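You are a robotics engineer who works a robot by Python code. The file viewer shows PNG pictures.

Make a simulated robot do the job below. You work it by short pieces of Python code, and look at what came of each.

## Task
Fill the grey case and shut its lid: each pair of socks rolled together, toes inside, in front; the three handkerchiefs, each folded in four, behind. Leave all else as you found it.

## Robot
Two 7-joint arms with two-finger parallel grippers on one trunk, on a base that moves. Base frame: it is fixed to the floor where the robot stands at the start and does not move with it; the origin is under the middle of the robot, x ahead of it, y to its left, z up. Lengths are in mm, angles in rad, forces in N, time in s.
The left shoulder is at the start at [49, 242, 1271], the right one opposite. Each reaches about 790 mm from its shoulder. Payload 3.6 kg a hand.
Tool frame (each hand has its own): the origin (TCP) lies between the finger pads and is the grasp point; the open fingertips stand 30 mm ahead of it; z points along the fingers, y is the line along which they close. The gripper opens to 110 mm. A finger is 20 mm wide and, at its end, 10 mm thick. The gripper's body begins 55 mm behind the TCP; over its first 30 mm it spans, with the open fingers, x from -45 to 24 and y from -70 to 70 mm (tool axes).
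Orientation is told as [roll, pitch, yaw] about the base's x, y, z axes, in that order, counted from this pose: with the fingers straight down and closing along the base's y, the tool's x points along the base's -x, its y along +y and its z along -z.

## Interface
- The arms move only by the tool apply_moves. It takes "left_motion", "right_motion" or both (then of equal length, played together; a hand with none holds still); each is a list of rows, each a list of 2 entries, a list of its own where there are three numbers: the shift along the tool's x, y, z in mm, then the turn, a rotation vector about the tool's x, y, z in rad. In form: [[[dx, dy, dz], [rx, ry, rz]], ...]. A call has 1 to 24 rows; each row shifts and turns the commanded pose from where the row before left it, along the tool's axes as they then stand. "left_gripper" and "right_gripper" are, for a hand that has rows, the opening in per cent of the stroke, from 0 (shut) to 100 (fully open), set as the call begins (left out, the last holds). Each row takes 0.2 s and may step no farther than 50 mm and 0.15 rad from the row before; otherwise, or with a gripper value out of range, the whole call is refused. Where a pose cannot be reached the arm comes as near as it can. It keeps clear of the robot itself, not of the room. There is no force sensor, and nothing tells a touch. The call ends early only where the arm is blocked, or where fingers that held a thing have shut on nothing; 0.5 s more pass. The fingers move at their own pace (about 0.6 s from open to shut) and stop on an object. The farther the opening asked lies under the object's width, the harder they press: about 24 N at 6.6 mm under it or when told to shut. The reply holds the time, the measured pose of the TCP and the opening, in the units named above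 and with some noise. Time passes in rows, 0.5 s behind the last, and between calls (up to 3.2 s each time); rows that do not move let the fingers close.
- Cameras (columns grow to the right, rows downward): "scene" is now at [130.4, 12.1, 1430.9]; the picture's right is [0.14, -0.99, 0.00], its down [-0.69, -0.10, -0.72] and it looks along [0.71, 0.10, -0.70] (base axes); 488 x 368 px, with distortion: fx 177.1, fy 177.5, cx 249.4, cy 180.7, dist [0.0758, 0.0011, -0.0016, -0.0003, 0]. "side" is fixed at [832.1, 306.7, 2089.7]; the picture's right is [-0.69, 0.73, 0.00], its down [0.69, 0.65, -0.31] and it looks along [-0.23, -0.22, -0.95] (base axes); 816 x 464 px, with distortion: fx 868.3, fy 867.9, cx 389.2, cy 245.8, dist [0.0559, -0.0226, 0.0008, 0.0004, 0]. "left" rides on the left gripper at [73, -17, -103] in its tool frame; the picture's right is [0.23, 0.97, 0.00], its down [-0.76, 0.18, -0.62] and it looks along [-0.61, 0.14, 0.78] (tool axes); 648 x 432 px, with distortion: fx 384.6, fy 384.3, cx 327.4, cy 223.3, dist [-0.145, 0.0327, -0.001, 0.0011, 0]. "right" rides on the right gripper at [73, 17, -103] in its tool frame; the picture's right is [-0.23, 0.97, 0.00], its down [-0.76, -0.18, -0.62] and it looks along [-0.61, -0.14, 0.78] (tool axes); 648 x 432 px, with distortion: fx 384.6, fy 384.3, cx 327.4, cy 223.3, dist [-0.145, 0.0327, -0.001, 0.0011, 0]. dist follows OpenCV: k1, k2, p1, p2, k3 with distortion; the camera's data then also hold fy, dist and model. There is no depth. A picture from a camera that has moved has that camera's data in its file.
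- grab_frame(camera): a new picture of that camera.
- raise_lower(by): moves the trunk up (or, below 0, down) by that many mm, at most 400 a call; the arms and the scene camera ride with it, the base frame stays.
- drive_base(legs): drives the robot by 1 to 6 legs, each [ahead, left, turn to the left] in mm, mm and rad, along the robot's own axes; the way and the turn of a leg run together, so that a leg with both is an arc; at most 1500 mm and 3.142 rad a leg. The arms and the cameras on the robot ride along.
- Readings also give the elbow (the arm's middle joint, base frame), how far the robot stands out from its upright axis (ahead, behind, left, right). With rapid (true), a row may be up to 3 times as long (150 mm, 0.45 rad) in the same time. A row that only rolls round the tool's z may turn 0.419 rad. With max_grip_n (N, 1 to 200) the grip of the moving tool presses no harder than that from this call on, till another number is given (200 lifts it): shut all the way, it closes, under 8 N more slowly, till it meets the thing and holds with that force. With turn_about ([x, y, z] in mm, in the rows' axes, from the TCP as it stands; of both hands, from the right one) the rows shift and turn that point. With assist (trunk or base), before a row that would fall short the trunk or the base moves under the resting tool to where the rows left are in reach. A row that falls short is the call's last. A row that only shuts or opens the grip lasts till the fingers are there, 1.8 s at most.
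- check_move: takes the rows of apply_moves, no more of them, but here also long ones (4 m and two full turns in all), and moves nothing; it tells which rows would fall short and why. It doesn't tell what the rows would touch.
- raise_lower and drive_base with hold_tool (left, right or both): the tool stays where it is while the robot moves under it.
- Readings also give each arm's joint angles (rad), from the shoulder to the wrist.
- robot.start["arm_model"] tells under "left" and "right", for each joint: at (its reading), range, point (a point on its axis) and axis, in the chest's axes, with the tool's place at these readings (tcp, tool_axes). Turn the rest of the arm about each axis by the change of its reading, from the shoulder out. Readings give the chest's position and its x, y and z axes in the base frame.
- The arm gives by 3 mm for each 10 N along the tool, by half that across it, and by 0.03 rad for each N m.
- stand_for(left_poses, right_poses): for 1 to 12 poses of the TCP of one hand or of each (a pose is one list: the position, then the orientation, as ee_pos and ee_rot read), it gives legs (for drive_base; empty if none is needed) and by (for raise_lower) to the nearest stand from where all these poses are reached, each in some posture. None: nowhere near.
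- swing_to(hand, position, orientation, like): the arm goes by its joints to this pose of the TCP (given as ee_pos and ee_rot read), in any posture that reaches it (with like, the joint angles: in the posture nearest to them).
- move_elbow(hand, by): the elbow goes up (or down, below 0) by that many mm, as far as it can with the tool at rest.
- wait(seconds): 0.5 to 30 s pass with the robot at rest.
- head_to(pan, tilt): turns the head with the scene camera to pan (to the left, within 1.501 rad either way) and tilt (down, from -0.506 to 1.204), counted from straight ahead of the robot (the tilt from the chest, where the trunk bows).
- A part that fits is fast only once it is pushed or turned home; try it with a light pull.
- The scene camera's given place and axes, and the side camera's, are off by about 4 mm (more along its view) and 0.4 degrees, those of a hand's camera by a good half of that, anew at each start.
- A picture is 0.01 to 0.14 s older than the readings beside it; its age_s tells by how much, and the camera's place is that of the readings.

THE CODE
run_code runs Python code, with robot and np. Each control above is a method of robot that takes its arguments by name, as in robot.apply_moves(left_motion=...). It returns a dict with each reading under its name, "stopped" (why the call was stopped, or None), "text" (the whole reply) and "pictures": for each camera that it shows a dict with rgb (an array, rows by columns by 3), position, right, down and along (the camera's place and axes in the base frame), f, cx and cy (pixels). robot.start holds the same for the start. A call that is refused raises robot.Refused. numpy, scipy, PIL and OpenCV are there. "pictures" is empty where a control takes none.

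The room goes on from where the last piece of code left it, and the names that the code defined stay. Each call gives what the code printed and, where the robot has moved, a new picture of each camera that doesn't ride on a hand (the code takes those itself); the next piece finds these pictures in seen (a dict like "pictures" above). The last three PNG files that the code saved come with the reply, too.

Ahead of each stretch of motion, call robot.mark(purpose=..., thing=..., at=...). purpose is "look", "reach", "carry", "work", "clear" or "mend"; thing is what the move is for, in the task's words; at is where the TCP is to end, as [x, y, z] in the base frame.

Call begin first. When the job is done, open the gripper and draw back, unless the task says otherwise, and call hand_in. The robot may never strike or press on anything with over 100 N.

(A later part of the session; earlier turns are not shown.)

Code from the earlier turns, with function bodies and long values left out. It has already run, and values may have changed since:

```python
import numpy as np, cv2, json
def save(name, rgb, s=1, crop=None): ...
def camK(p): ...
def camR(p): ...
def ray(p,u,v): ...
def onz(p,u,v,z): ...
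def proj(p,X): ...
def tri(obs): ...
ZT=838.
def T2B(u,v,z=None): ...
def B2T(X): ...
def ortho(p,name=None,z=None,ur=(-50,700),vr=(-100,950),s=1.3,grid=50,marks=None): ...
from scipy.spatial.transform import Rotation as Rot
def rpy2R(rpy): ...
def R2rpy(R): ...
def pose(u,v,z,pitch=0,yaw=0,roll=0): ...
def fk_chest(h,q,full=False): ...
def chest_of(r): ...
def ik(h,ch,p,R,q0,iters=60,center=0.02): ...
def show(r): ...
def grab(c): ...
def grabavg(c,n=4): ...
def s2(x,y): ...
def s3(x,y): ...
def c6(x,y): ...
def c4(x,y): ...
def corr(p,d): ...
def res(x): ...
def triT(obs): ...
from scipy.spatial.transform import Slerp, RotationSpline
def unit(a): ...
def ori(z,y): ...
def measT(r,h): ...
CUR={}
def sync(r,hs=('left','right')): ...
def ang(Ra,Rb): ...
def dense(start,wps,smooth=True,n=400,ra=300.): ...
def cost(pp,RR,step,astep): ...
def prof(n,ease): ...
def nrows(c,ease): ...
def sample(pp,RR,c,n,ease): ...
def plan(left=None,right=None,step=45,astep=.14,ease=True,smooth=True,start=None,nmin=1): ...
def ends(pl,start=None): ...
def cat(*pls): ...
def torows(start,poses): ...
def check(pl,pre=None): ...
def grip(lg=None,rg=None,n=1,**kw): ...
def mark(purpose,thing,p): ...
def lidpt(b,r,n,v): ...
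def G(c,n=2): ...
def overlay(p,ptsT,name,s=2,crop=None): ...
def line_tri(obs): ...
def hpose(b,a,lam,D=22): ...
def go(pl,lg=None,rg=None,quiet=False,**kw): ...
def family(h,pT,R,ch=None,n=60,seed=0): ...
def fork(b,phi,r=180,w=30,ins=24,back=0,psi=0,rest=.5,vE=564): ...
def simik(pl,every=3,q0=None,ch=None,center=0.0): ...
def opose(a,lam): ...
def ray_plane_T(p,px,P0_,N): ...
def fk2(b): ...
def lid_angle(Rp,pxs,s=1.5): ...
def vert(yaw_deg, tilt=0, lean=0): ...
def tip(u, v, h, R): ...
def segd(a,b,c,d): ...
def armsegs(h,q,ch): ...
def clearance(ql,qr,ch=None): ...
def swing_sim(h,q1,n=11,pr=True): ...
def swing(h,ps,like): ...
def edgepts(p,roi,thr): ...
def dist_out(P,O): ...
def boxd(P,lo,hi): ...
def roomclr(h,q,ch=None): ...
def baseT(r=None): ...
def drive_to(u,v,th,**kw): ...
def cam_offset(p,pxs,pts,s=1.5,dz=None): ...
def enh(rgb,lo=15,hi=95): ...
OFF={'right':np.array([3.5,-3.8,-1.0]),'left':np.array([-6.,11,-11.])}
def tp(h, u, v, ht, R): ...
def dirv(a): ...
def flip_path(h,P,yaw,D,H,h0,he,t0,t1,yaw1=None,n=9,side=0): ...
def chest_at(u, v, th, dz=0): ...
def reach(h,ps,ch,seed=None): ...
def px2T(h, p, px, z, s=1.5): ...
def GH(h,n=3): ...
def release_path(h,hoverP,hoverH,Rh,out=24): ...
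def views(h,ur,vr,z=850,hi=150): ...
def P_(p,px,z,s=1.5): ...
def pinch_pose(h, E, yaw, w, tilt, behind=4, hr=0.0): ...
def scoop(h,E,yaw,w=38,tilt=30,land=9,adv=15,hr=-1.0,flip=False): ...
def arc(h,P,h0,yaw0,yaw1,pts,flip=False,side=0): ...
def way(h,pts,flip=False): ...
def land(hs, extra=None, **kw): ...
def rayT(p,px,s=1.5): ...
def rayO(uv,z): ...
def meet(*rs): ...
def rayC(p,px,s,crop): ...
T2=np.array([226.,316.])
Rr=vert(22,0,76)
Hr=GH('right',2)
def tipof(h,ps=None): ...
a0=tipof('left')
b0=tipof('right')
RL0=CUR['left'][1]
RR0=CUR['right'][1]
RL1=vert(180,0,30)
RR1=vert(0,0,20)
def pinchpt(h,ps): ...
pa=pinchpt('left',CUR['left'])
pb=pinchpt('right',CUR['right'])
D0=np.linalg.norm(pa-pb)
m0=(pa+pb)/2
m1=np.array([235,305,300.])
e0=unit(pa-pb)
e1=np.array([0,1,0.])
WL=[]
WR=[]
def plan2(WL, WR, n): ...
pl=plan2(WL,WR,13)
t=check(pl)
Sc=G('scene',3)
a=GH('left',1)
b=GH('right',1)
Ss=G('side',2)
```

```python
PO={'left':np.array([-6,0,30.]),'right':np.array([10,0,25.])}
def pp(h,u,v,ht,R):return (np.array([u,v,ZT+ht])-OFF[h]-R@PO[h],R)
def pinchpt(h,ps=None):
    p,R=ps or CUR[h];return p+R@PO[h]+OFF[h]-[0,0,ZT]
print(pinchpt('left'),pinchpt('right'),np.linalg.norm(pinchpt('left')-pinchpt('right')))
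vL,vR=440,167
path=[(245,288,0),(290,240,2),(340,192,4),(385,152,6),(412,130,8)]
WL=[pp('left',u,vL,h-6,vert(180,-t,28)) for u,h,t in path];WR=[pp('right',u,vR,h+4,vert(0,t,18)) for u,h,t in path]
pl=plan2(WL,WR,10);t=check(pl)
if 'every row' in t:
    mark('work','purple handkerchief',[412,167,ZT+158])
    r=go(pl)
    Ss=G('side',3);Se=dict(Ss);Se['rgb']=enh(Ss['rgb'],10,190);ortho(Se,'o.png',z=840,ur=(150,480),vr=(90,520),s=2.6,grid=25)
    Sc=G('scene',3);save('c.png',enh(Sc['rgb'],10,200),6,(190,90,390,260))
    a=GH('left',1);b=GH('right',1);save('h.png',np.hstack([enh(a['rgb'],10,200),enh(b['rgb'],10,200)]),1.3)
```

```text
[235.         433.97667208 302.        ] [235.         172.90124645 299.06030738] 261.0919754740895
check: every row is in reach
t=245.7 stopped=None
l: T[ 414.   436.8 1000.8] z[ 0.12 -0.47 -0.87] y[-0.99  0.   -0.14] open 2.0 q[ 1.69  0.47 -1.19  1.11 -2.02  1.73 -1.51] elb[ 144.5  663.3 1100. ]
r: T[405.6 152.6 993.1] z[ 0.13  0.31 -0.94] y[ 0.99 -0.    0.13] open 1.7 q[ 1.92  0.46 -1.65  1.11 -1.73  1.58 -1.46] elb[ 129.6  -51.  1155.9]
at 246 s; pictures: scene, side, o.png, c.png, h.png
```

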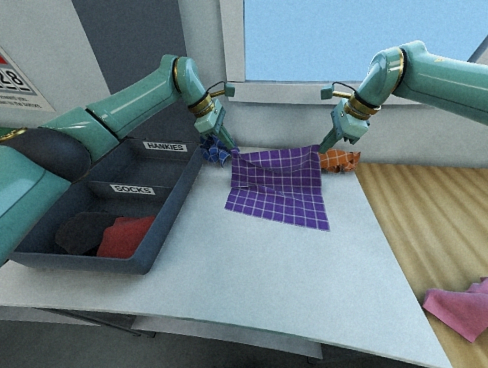

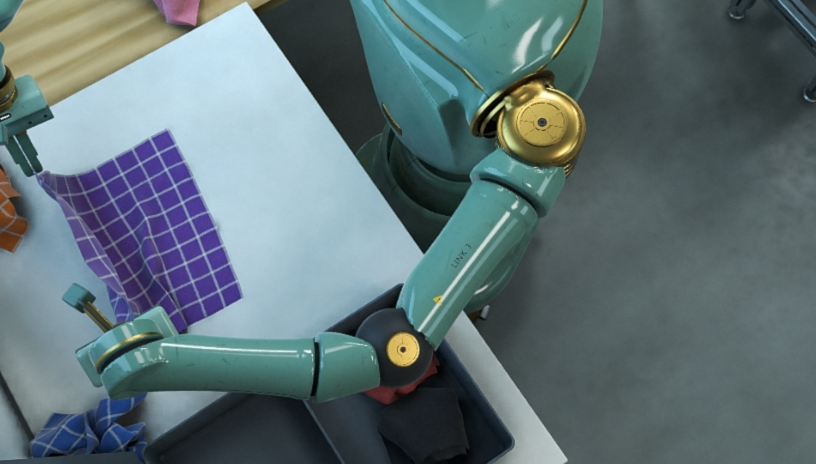

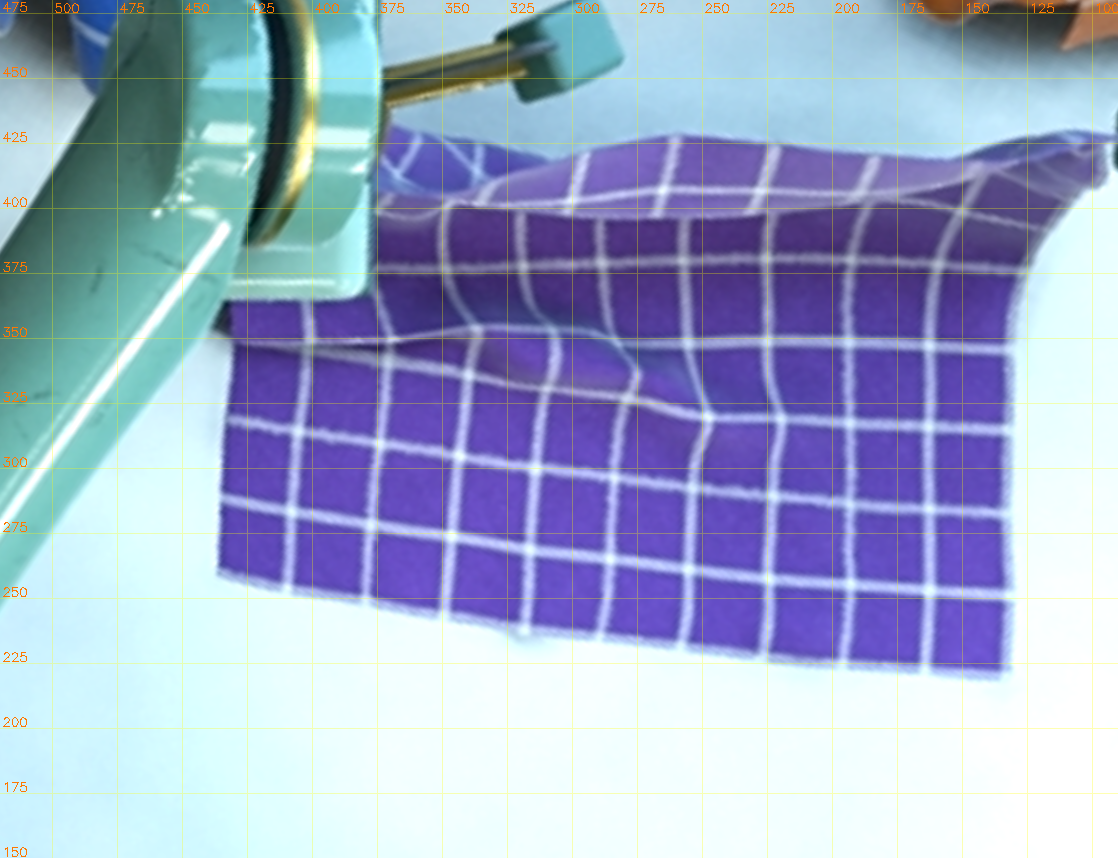

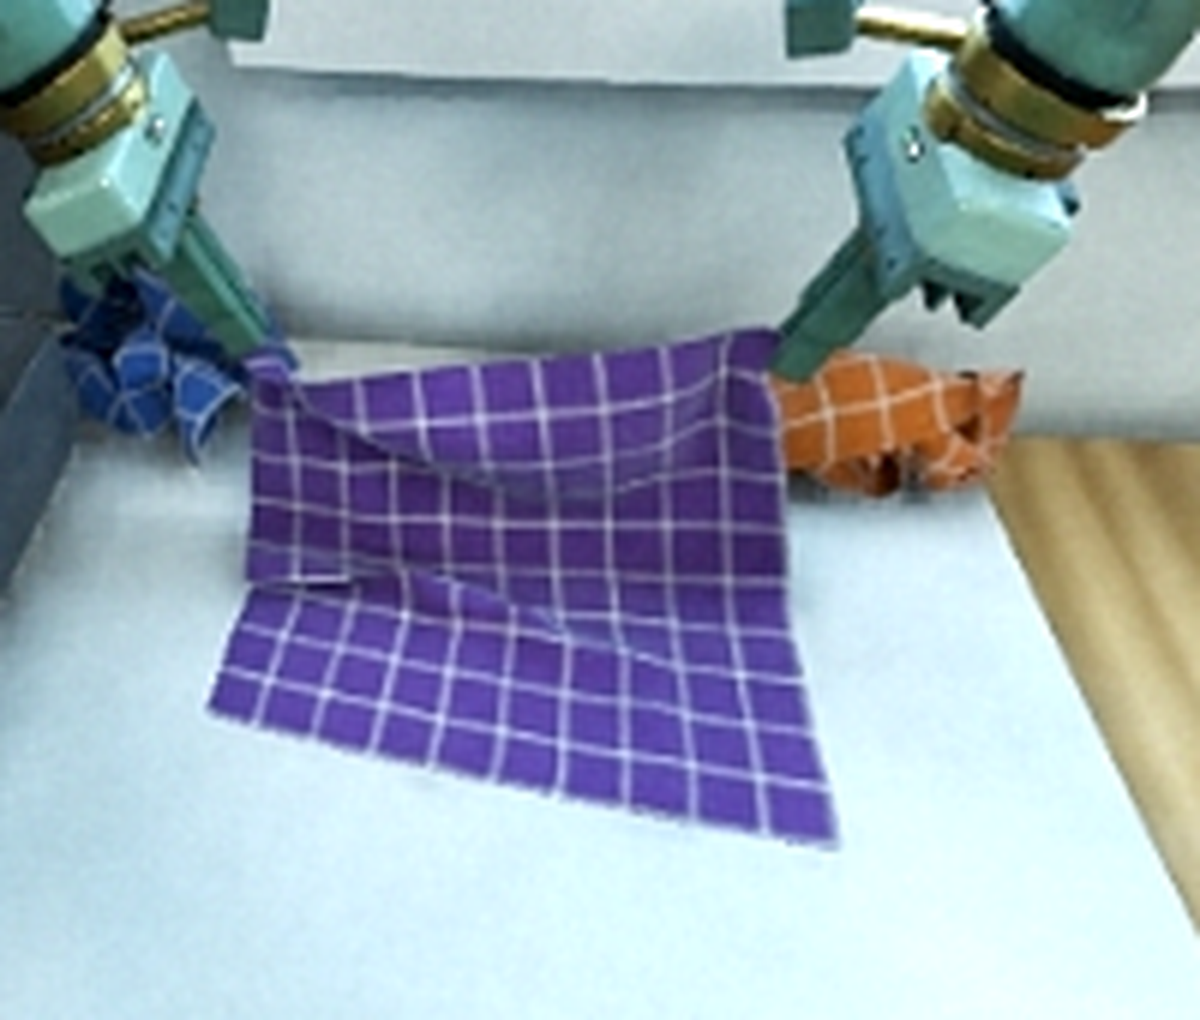

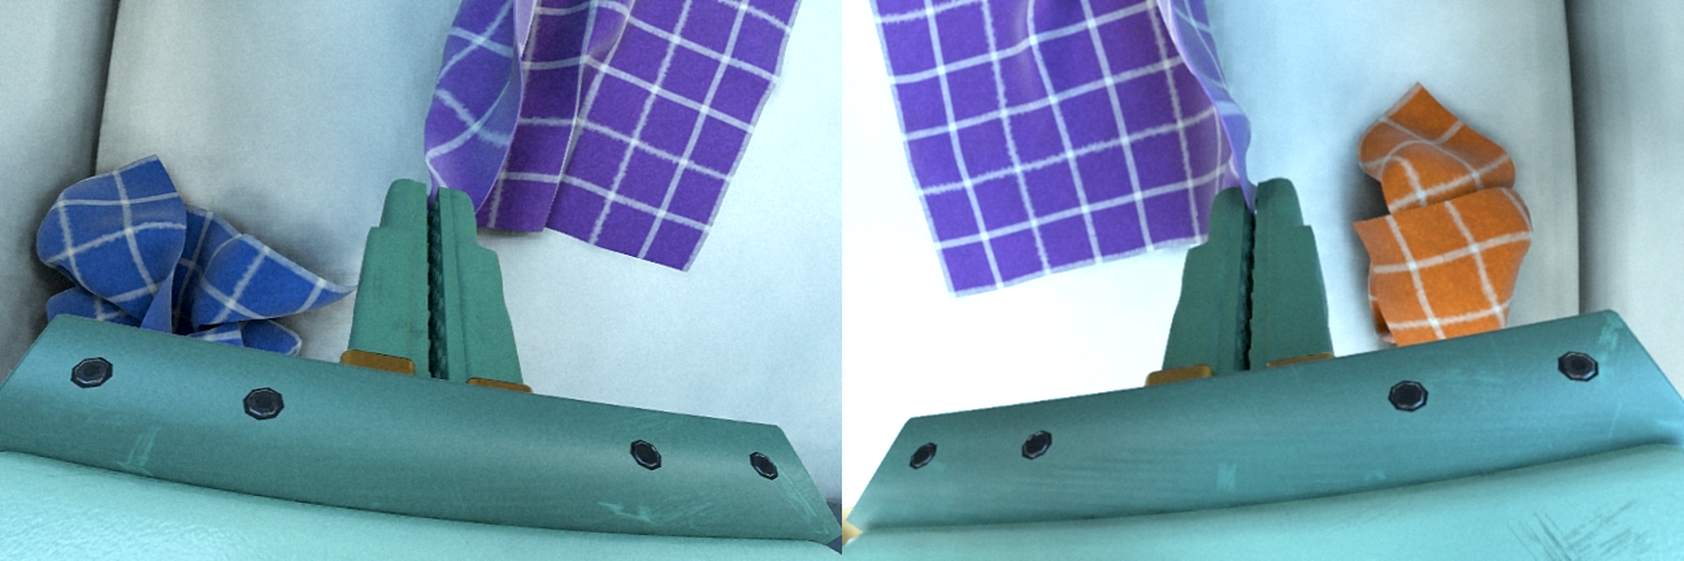

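```python
mark('mend','purple handkerchief',[440,414,ZT+160])
WL=[pp('left',403,428,165,vert(176,-6,28)),pp('left',400,421,193,vert(173,-6,28)),pp('left',424,416,165,vert(173,-8,28)),pp('left',444,412,134,vert(173,-10,28))]
WR=[pp('right',390,152,152,vert(-4,6,18)),pp('right',374,143,166,vert(-7,6,18)),pp('right',390,138,152,vert(-7,8,18)),pp('right',406,134,138,vert(-7,10,18))]
pl=plan2(WL,WR,9);t=check(pl)
print([round(np.linalg.norm(pinchpt('left',a)-pinchpt('right',b))) for a,b in zip(pl['left'],pl['right'])])
def look3(ur=(150,480),vr=(70,500),z=840):
    Ss=G('side',3);Se=dict(Ss);Se['rgb']=enh(Ss['rgb'],10,190);ortho(Se,'o.png',z=z,ur=ur,vr=vr,s=2.6,grid=25)
    Sc=G('scene',3);save('c.png',enh(Sc['rgb'],10,200),6,(190,100,390,270))
    a=GH('left',1);b=GH('right',1);save('h.png',np.hstack([enh(a['rgb'],10,200),enh(b['rgb'],10,200)]),1.3)
    return Ss,Sc,a,b
if 'every row' in t:
    r=go(pl);Ss,Sc,Hl,Hr=look3()
```

```text
check: every row is in reach
[274, 275, 277, 280, 281, 280, 280, 280, 281]
t=248.2 stopped=None
l: T[ 445.2  409.7 1010.3] z[ 0.09 -0.48 -0.87] y[-0.98  0.12 -0.17] open 2.0 q[ 1.77  0.28 -1.24  0.75 -1.96  1.76 -1.8 ] elb[ 161.2  603.4 1123. ]
r: T[396.8 120.4 996.5] z[ 0.2   0.28 -0.94] y[ 0.98 -0.12  0.17] open 1.7 q[ 1.94  0.58 -1.64  1.26 -1.79  1.52 -1.28] elb[ 112.3  -86.1 1158.1]
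at 249 s; pictures: scene, side, o.png, c.png, h.png
```

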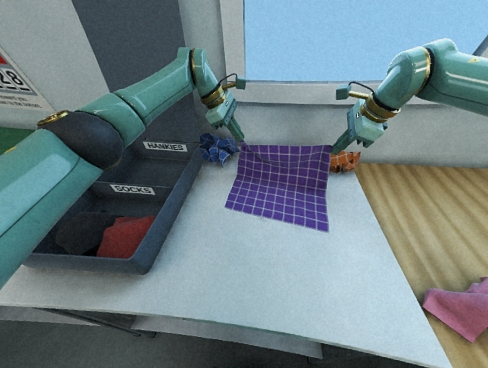

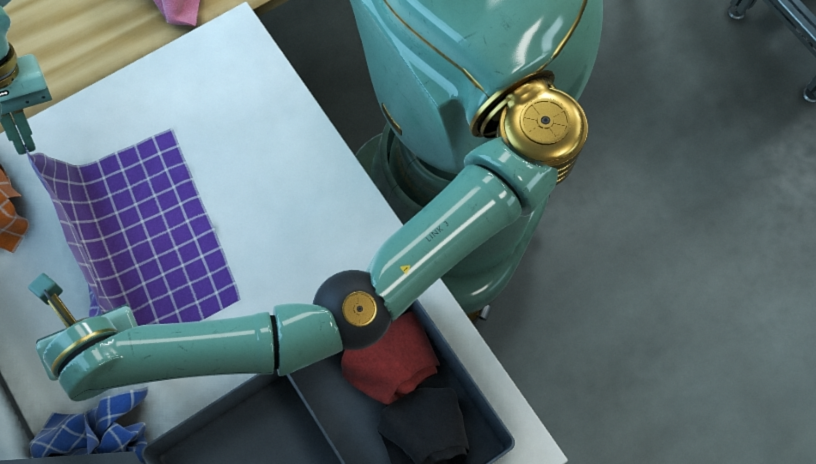

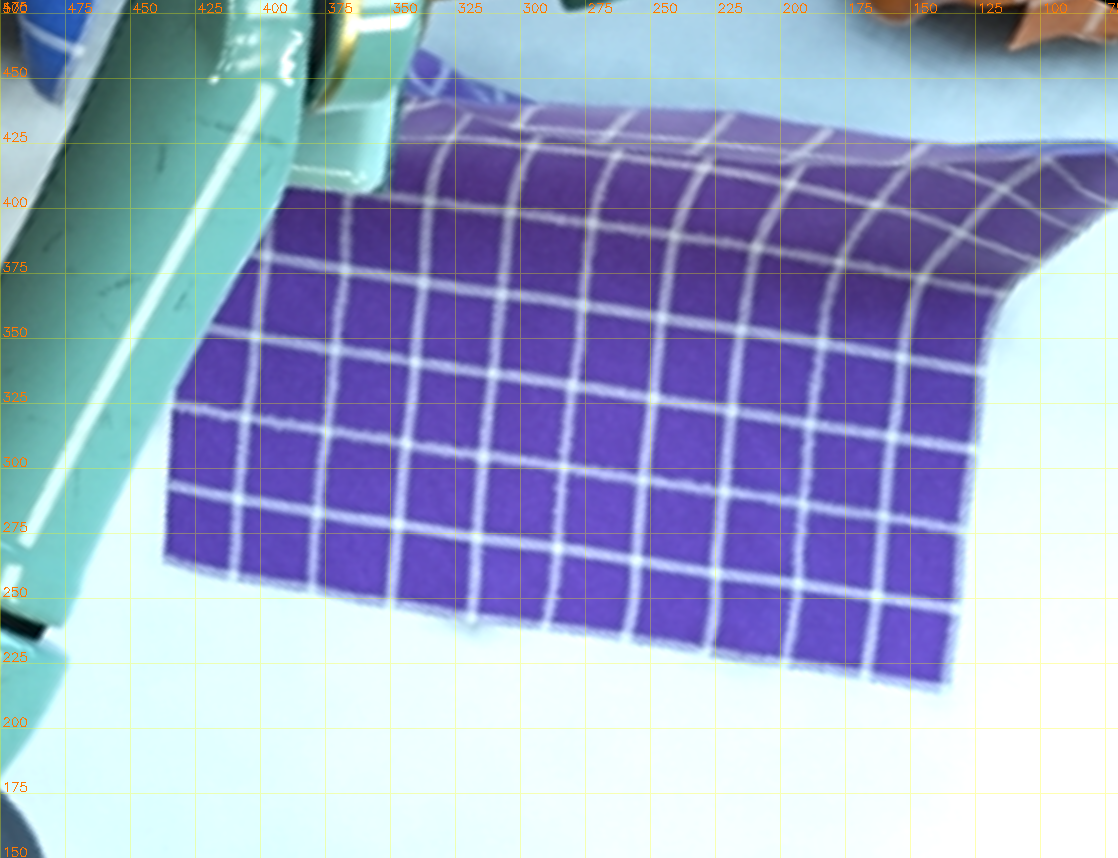

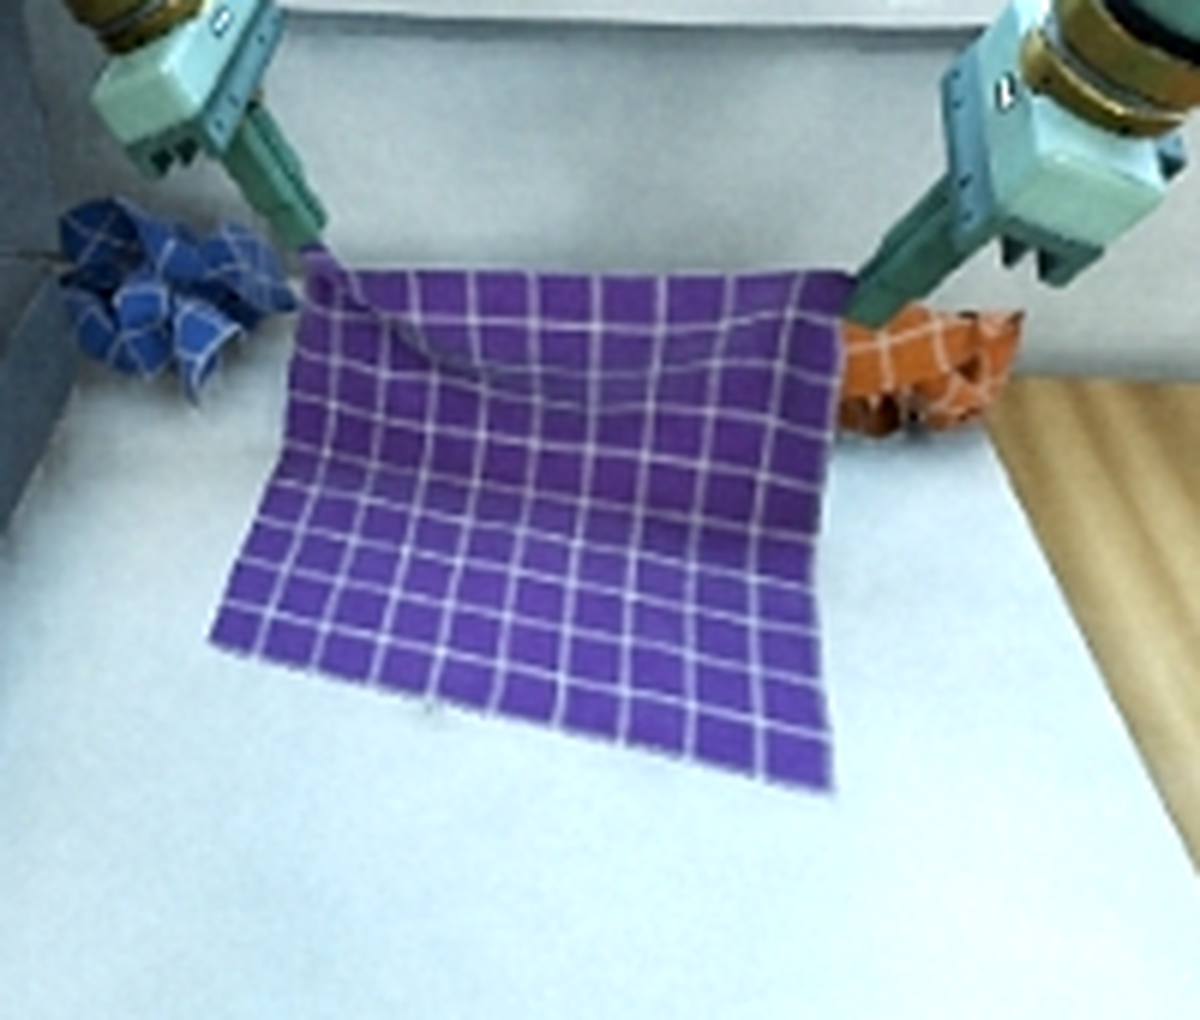

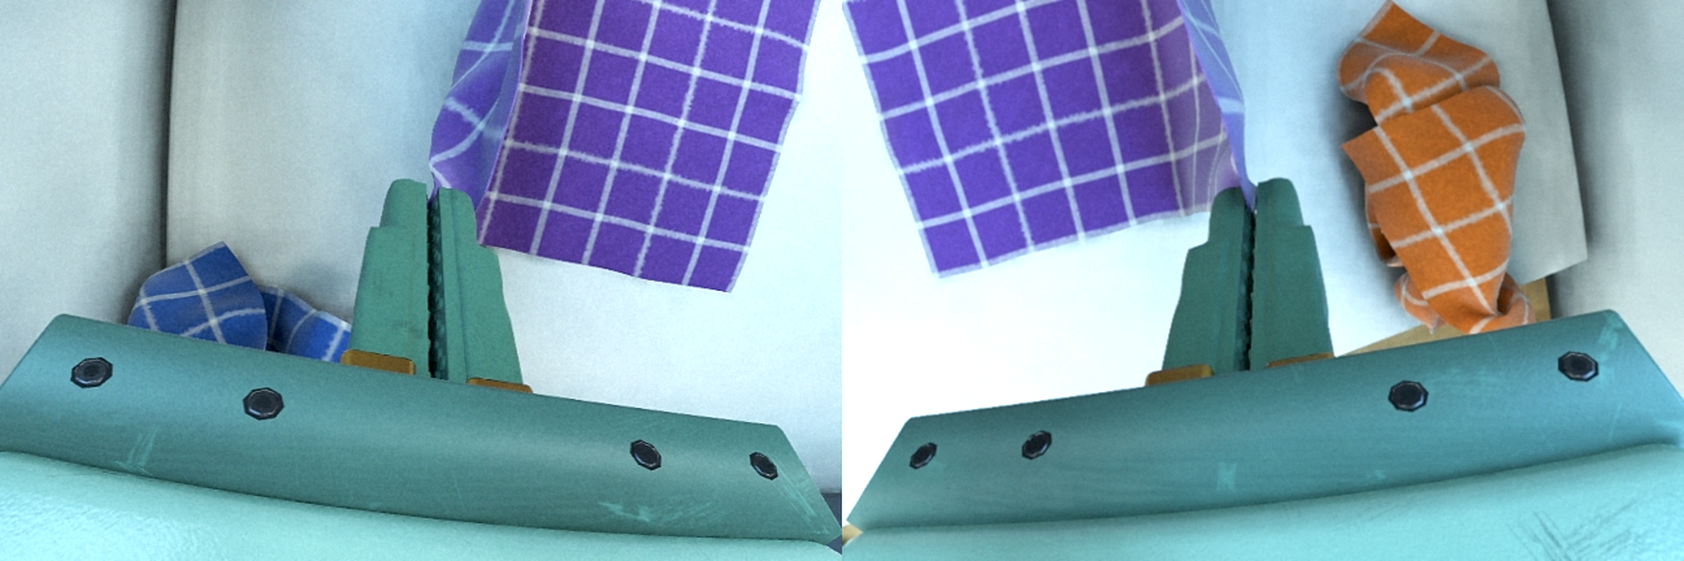

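```python
cL=np.array([264.,437.]);cR=np.array([214.,137.]);e=unit(cL-cR);d=np.array([e[1],-e[0]]);yw=np.degrees(np.arctan2(d[1],d[0]));print(yw)
tL=cL+15*d-18*e;tR=cR+5*d+5*e
path=[(135,129,14),(92,107,21),(50,70,28),(16,36,34),(2,20,37)]
WL=[pp('left',*(tL+x*d),h,vert(180+yw,-t,28)) for x,h,t in path];WR=[pp('right',*(tR+x*d),h+2,vert(yw,t*.92,22)) for x,h,t in path]
pl=plan2(WL,WR,10);t=check(pl)
print([round(np.linalg.norm(pinchpt('left',a)-pinchpt('right',b))) for a,b in zip(pl['left'],pl['right'])])
if 'every row' in t:
    mark('work','purple handkerchief',[*tR,ZT+42])
    r=go(pl);Ss,Sc,Hl,Hr=look3()
```

```text
-9.462322208025617
check: every row is in reach
[281, 281, 282, 281, 281, 281, 281, 281, 281, 281]
t=250.9 stopped=None
l: T[267.6 416.6 891.5] z[ 0.45 -0.55 -0.7 ] y[-0.79  0.13 -0.6 ] open 2.0 q[ 1.09  0.87 -1.07  2.12 -2.48  1.14 -1.03] elb[ 37.2 768.6 987.1]
r: T[204.2 128.2 876.5] z[ 0.57  0.29 -0.77] y[ 0.82 -0.14  0.56] open 1.7 q[ 1.62  1.07 -1.78  2.41 -2.85  1.19 -0.26] elb[   8.5 -196.2 1082.9]
at 251 s; pictures: scene, side, o.png, c.png, h.png
```

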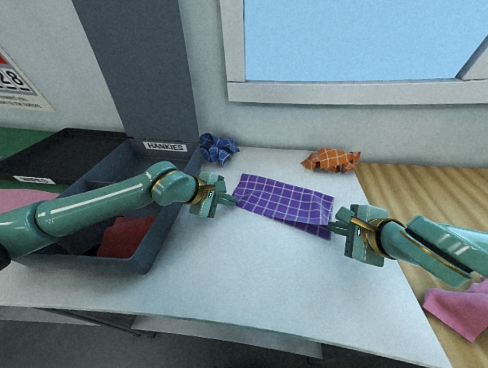

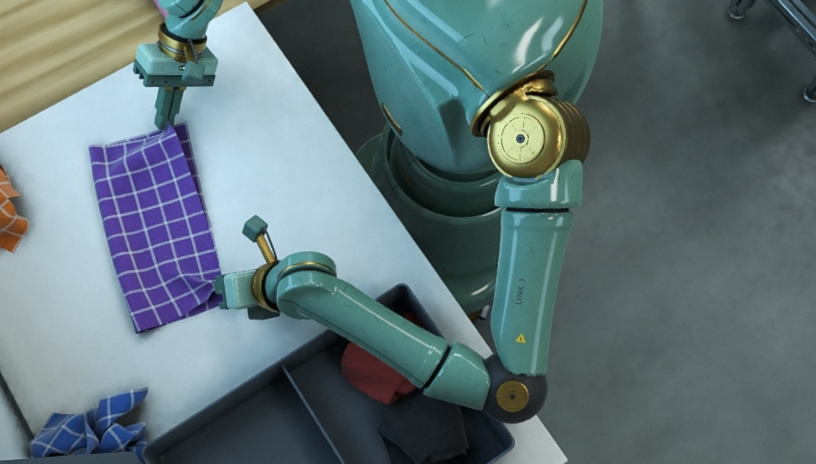

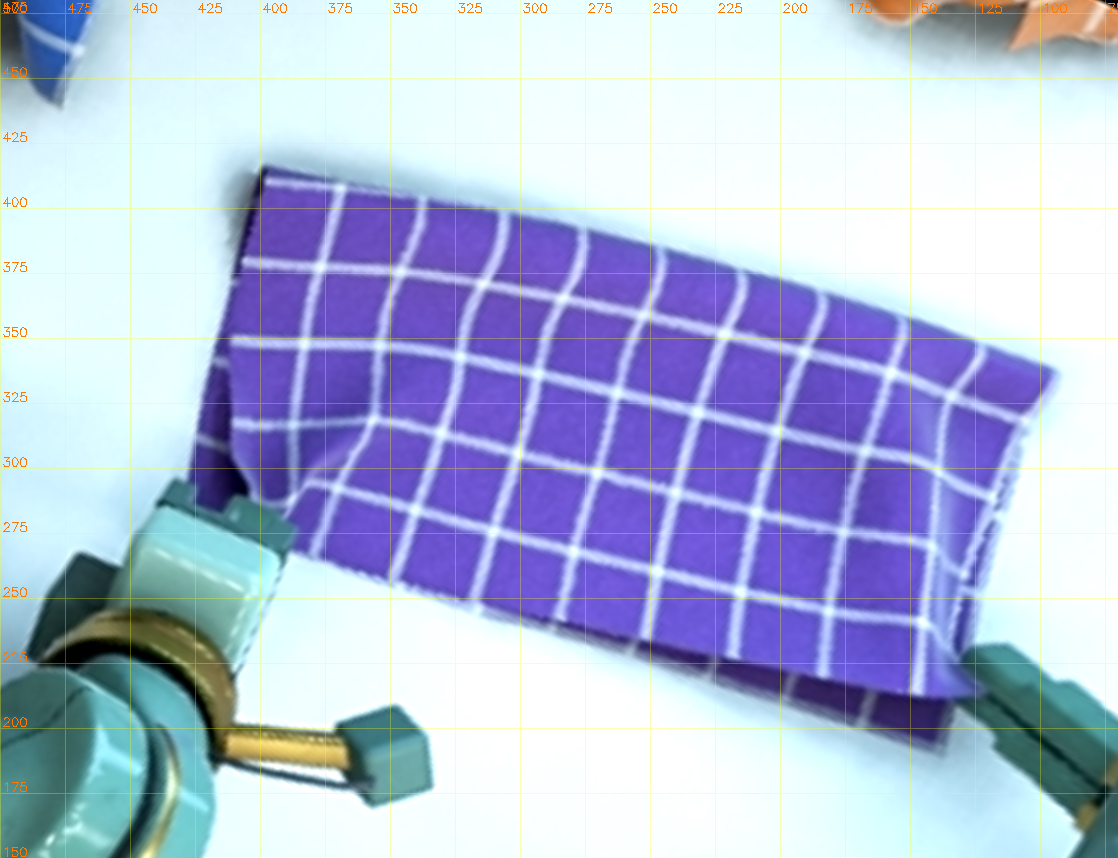

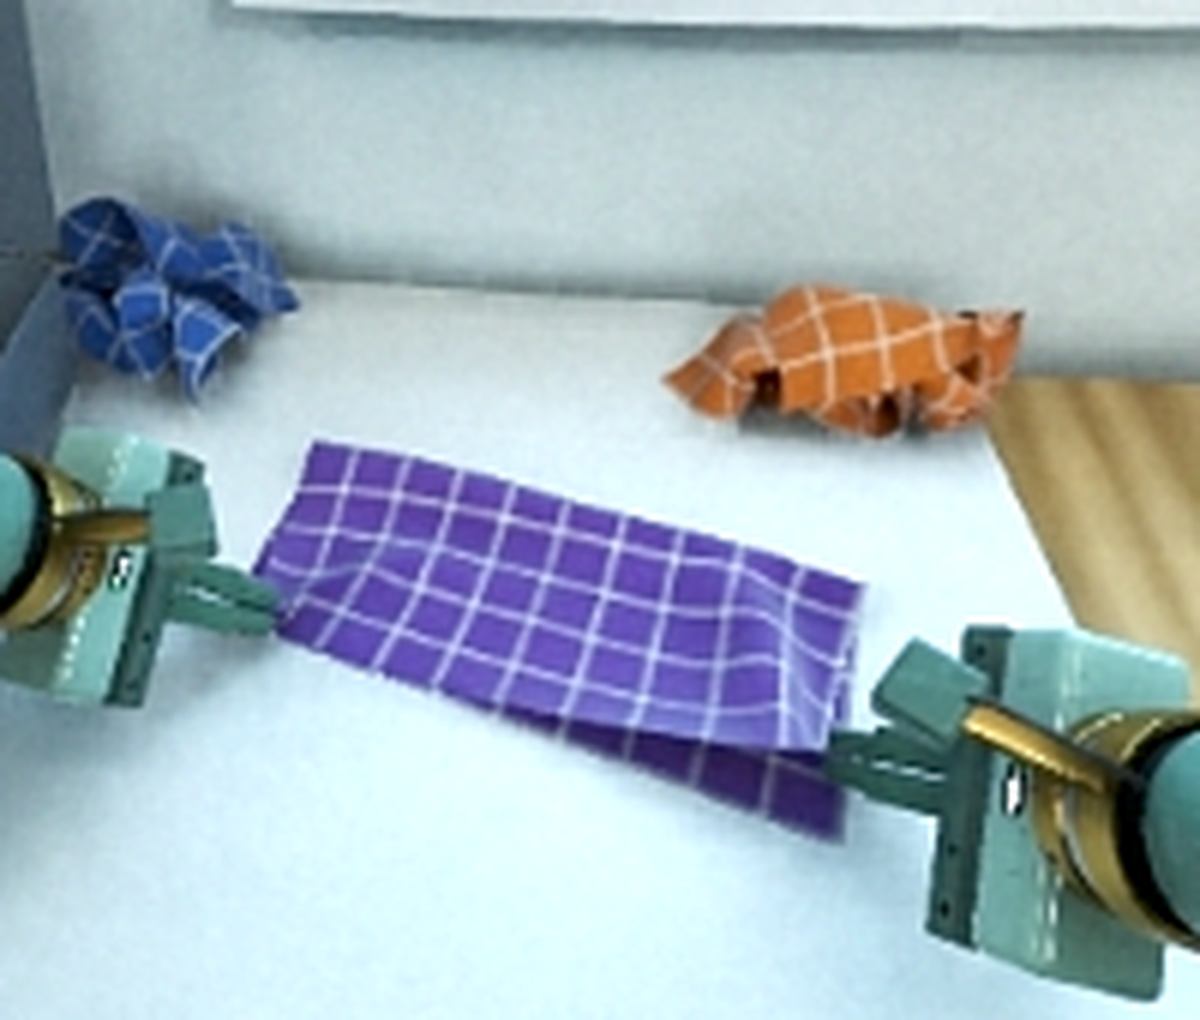

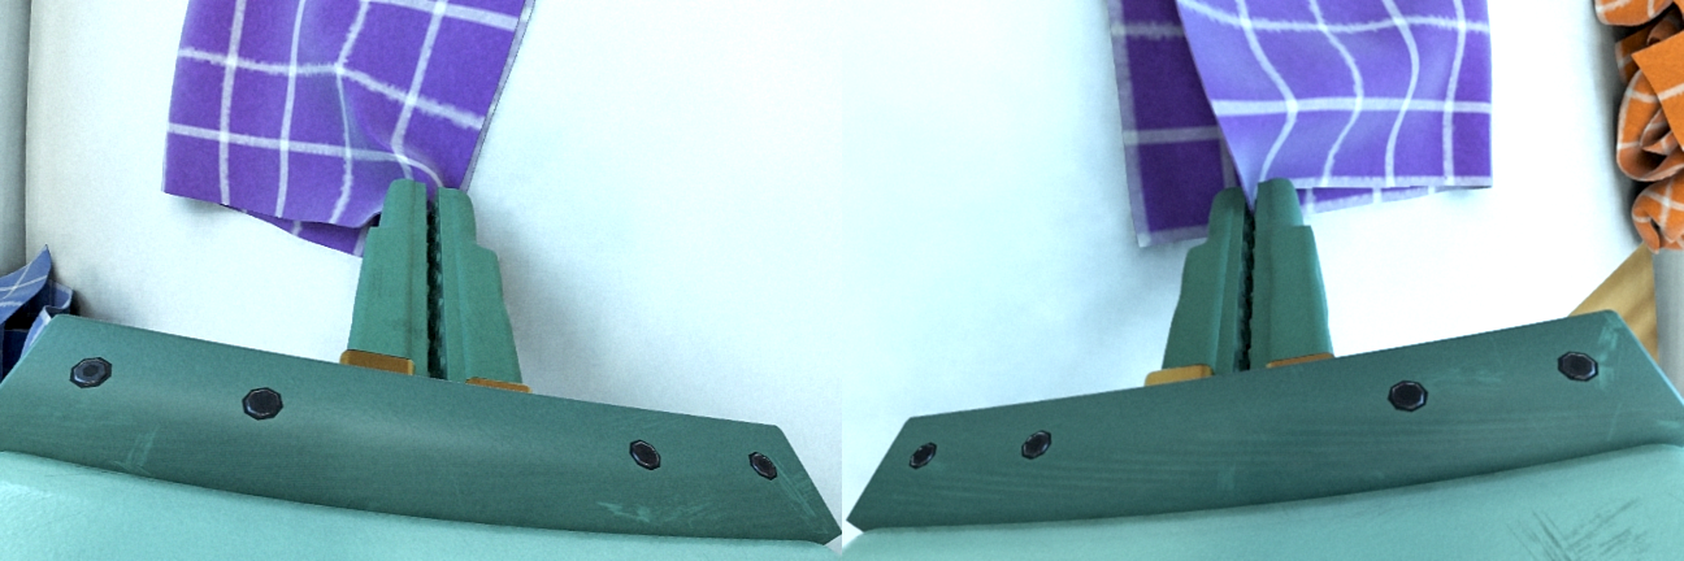

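```python
print(pinchpt('right'),pinchpt('left'))
WR=[pp('right',208,143,19,vert(-12,29,17)),pp('right',195,143,17,vert(-13,25,13))]
pl=plan(right=WR,step=16);t=check(pl)
if 'every row' in t:
    r=go(pl);Ss,Sc,Hl,Hr=look3(ur=(130,460))
```

```text
[221.7267524  140.78117671  22.        ] [277.80951493 416.45012659  20.        ]
check: every row is in reach
t=251.8 stopped=None
l: T[267.7 416.4 891.5] z[ 0.45 -0.55 -0.7 ] y[-0.79  0.13 -0.6 ] open 2.0 q[ 1.09  0.87 -1.07  2.12 -2.48  1.15 -1.03] elb[ 37.2 768.6 987.1]
r: T[178.6 133.5 875.7] z[ 0.45  0.12 -0.88] y[ 0.88 -0.2   0.42] open 1.7 q[ 1.7   0.94 -1.79  2.43 -2.75  1.52 -0.24] elb[  43.7 -170.9 1093.9]
at 252 s; pictures: scene, side, o.png, c.png, h.png
```

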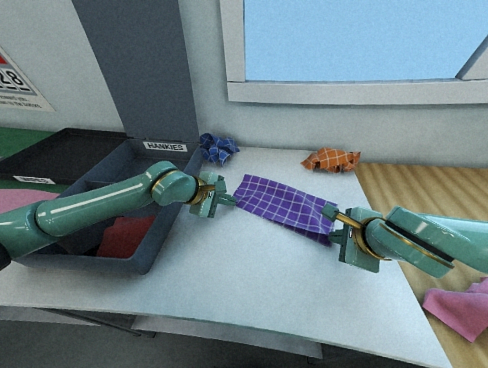

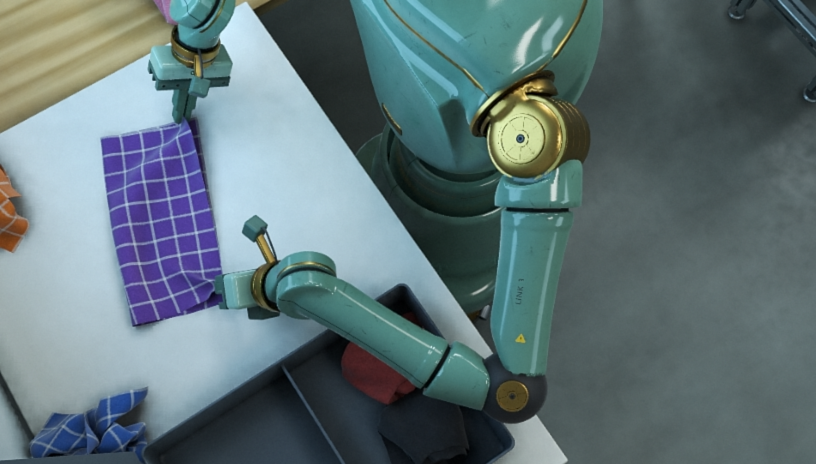

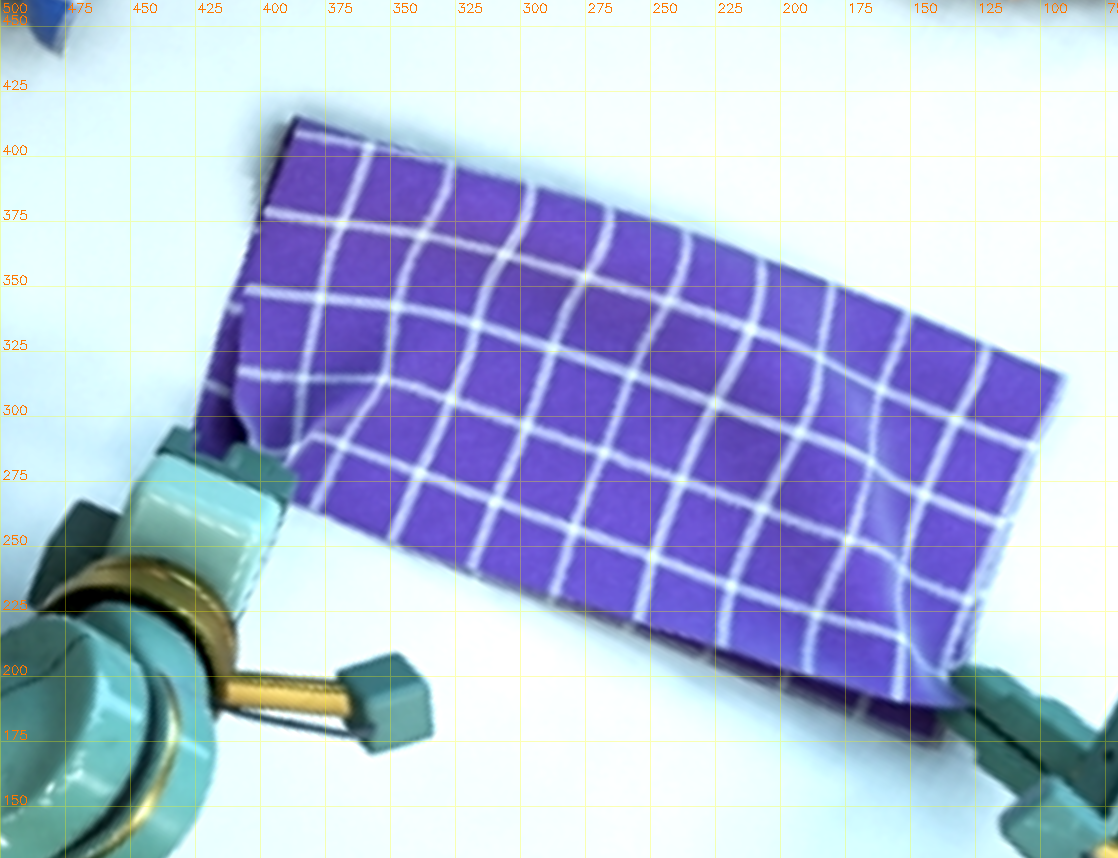

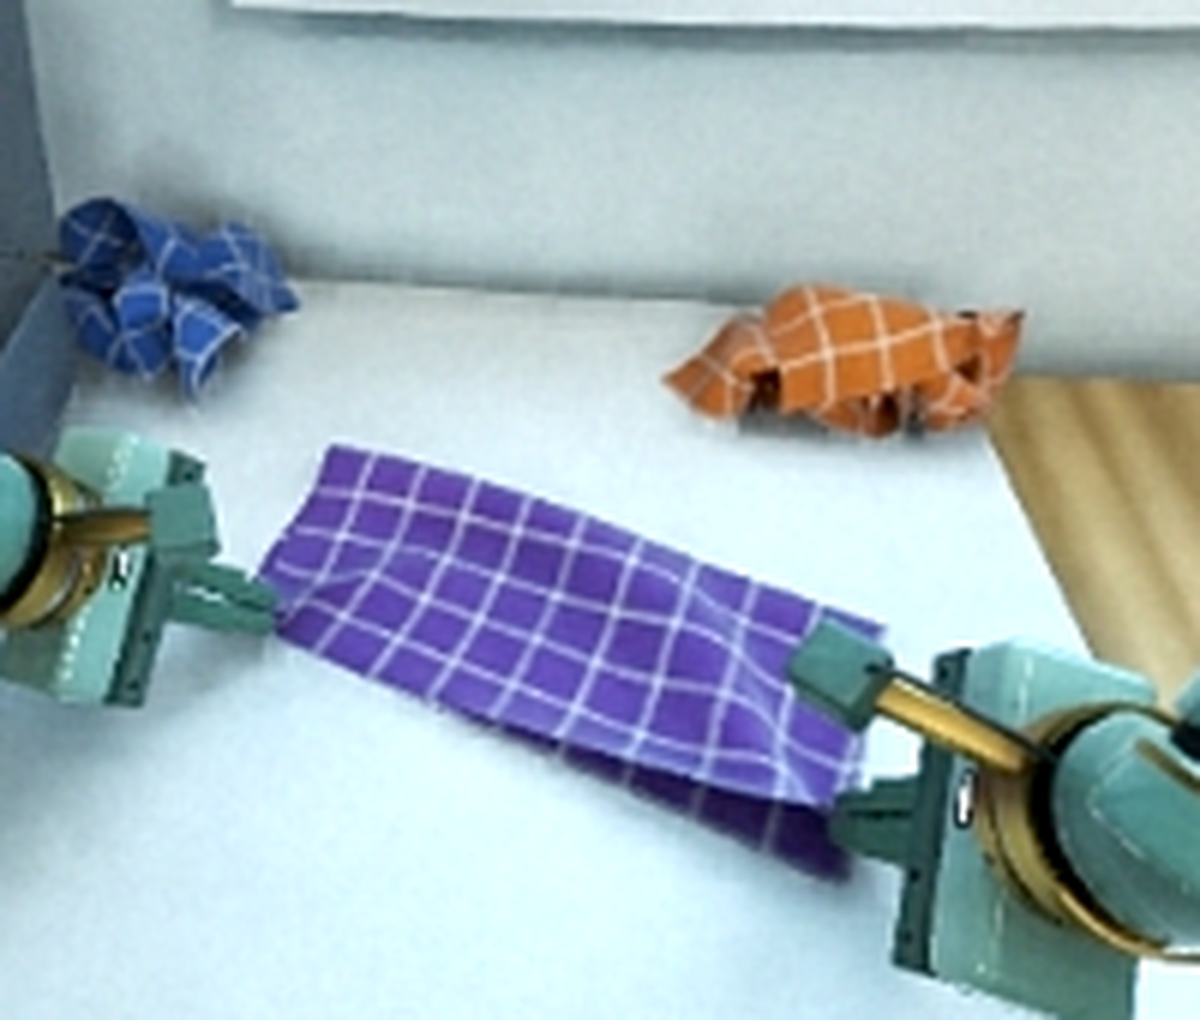

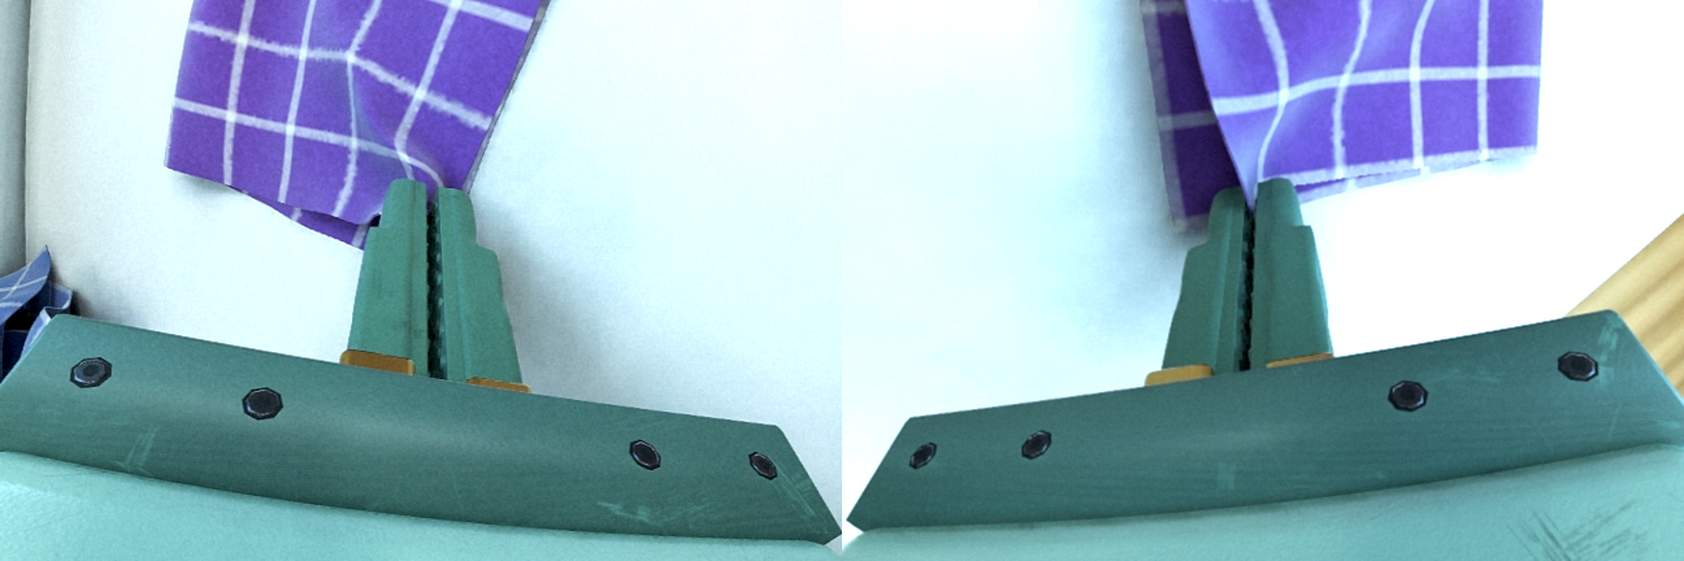

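```python
mark('clear','purple handkerchief',[335,420,ZT+105])
pL,RL=CUR['left'];pR,RR=CUR['right']
a={'left':[(pL+[0,0,2],RL)],'right':[(pR+[0,0,1],RR)]}
e_=ends(a)
b=plan(left=[(pL-22*RL[:,2]+[0,0,5],RL),tp('left',285,445,65,vert(200,-18,16)),tp('left',335,425,78,vert(250,0,0))],
       right=[(pR-22*RR[:,2]+[0,0,5],RR),tp('right',200,90,80,vert(-20,12,8)),tp('right',270,10,125,vert(-30,0,0))],step=40,start=e_)
pl=cat(a,b);t=check(pl)
if 'every row' in t:
    r=go(pl,lg=20,rg=18);Ss,Sc,Hl,Hr=look3(ur=(130,460))
```

```text
check: every row is in reach
t=255.4 stopped=None
l: T[340.1 413.9 955.4] z[ 0.  0. -1.] y[-0.34 -0.94  0.  ] open 20.0 q[ 1.7   0.37 -1.34  1.34 -2.45  2.17 -0.14] elb[ 154.3  631.7 1100. ]
r: T[266.2  13.8 993.8] z[-0.    0.01 -1.  ] y[ 0.87 -0.5  -0.  ] open 17.8 q[ 2.05  0.93 -1.73  1.74 -2.03  1.95 -0.91] elb[  40.9 -168.3 1169.9]
at 255 s; pictures: scene, side, o.png, c.png, h.png
```

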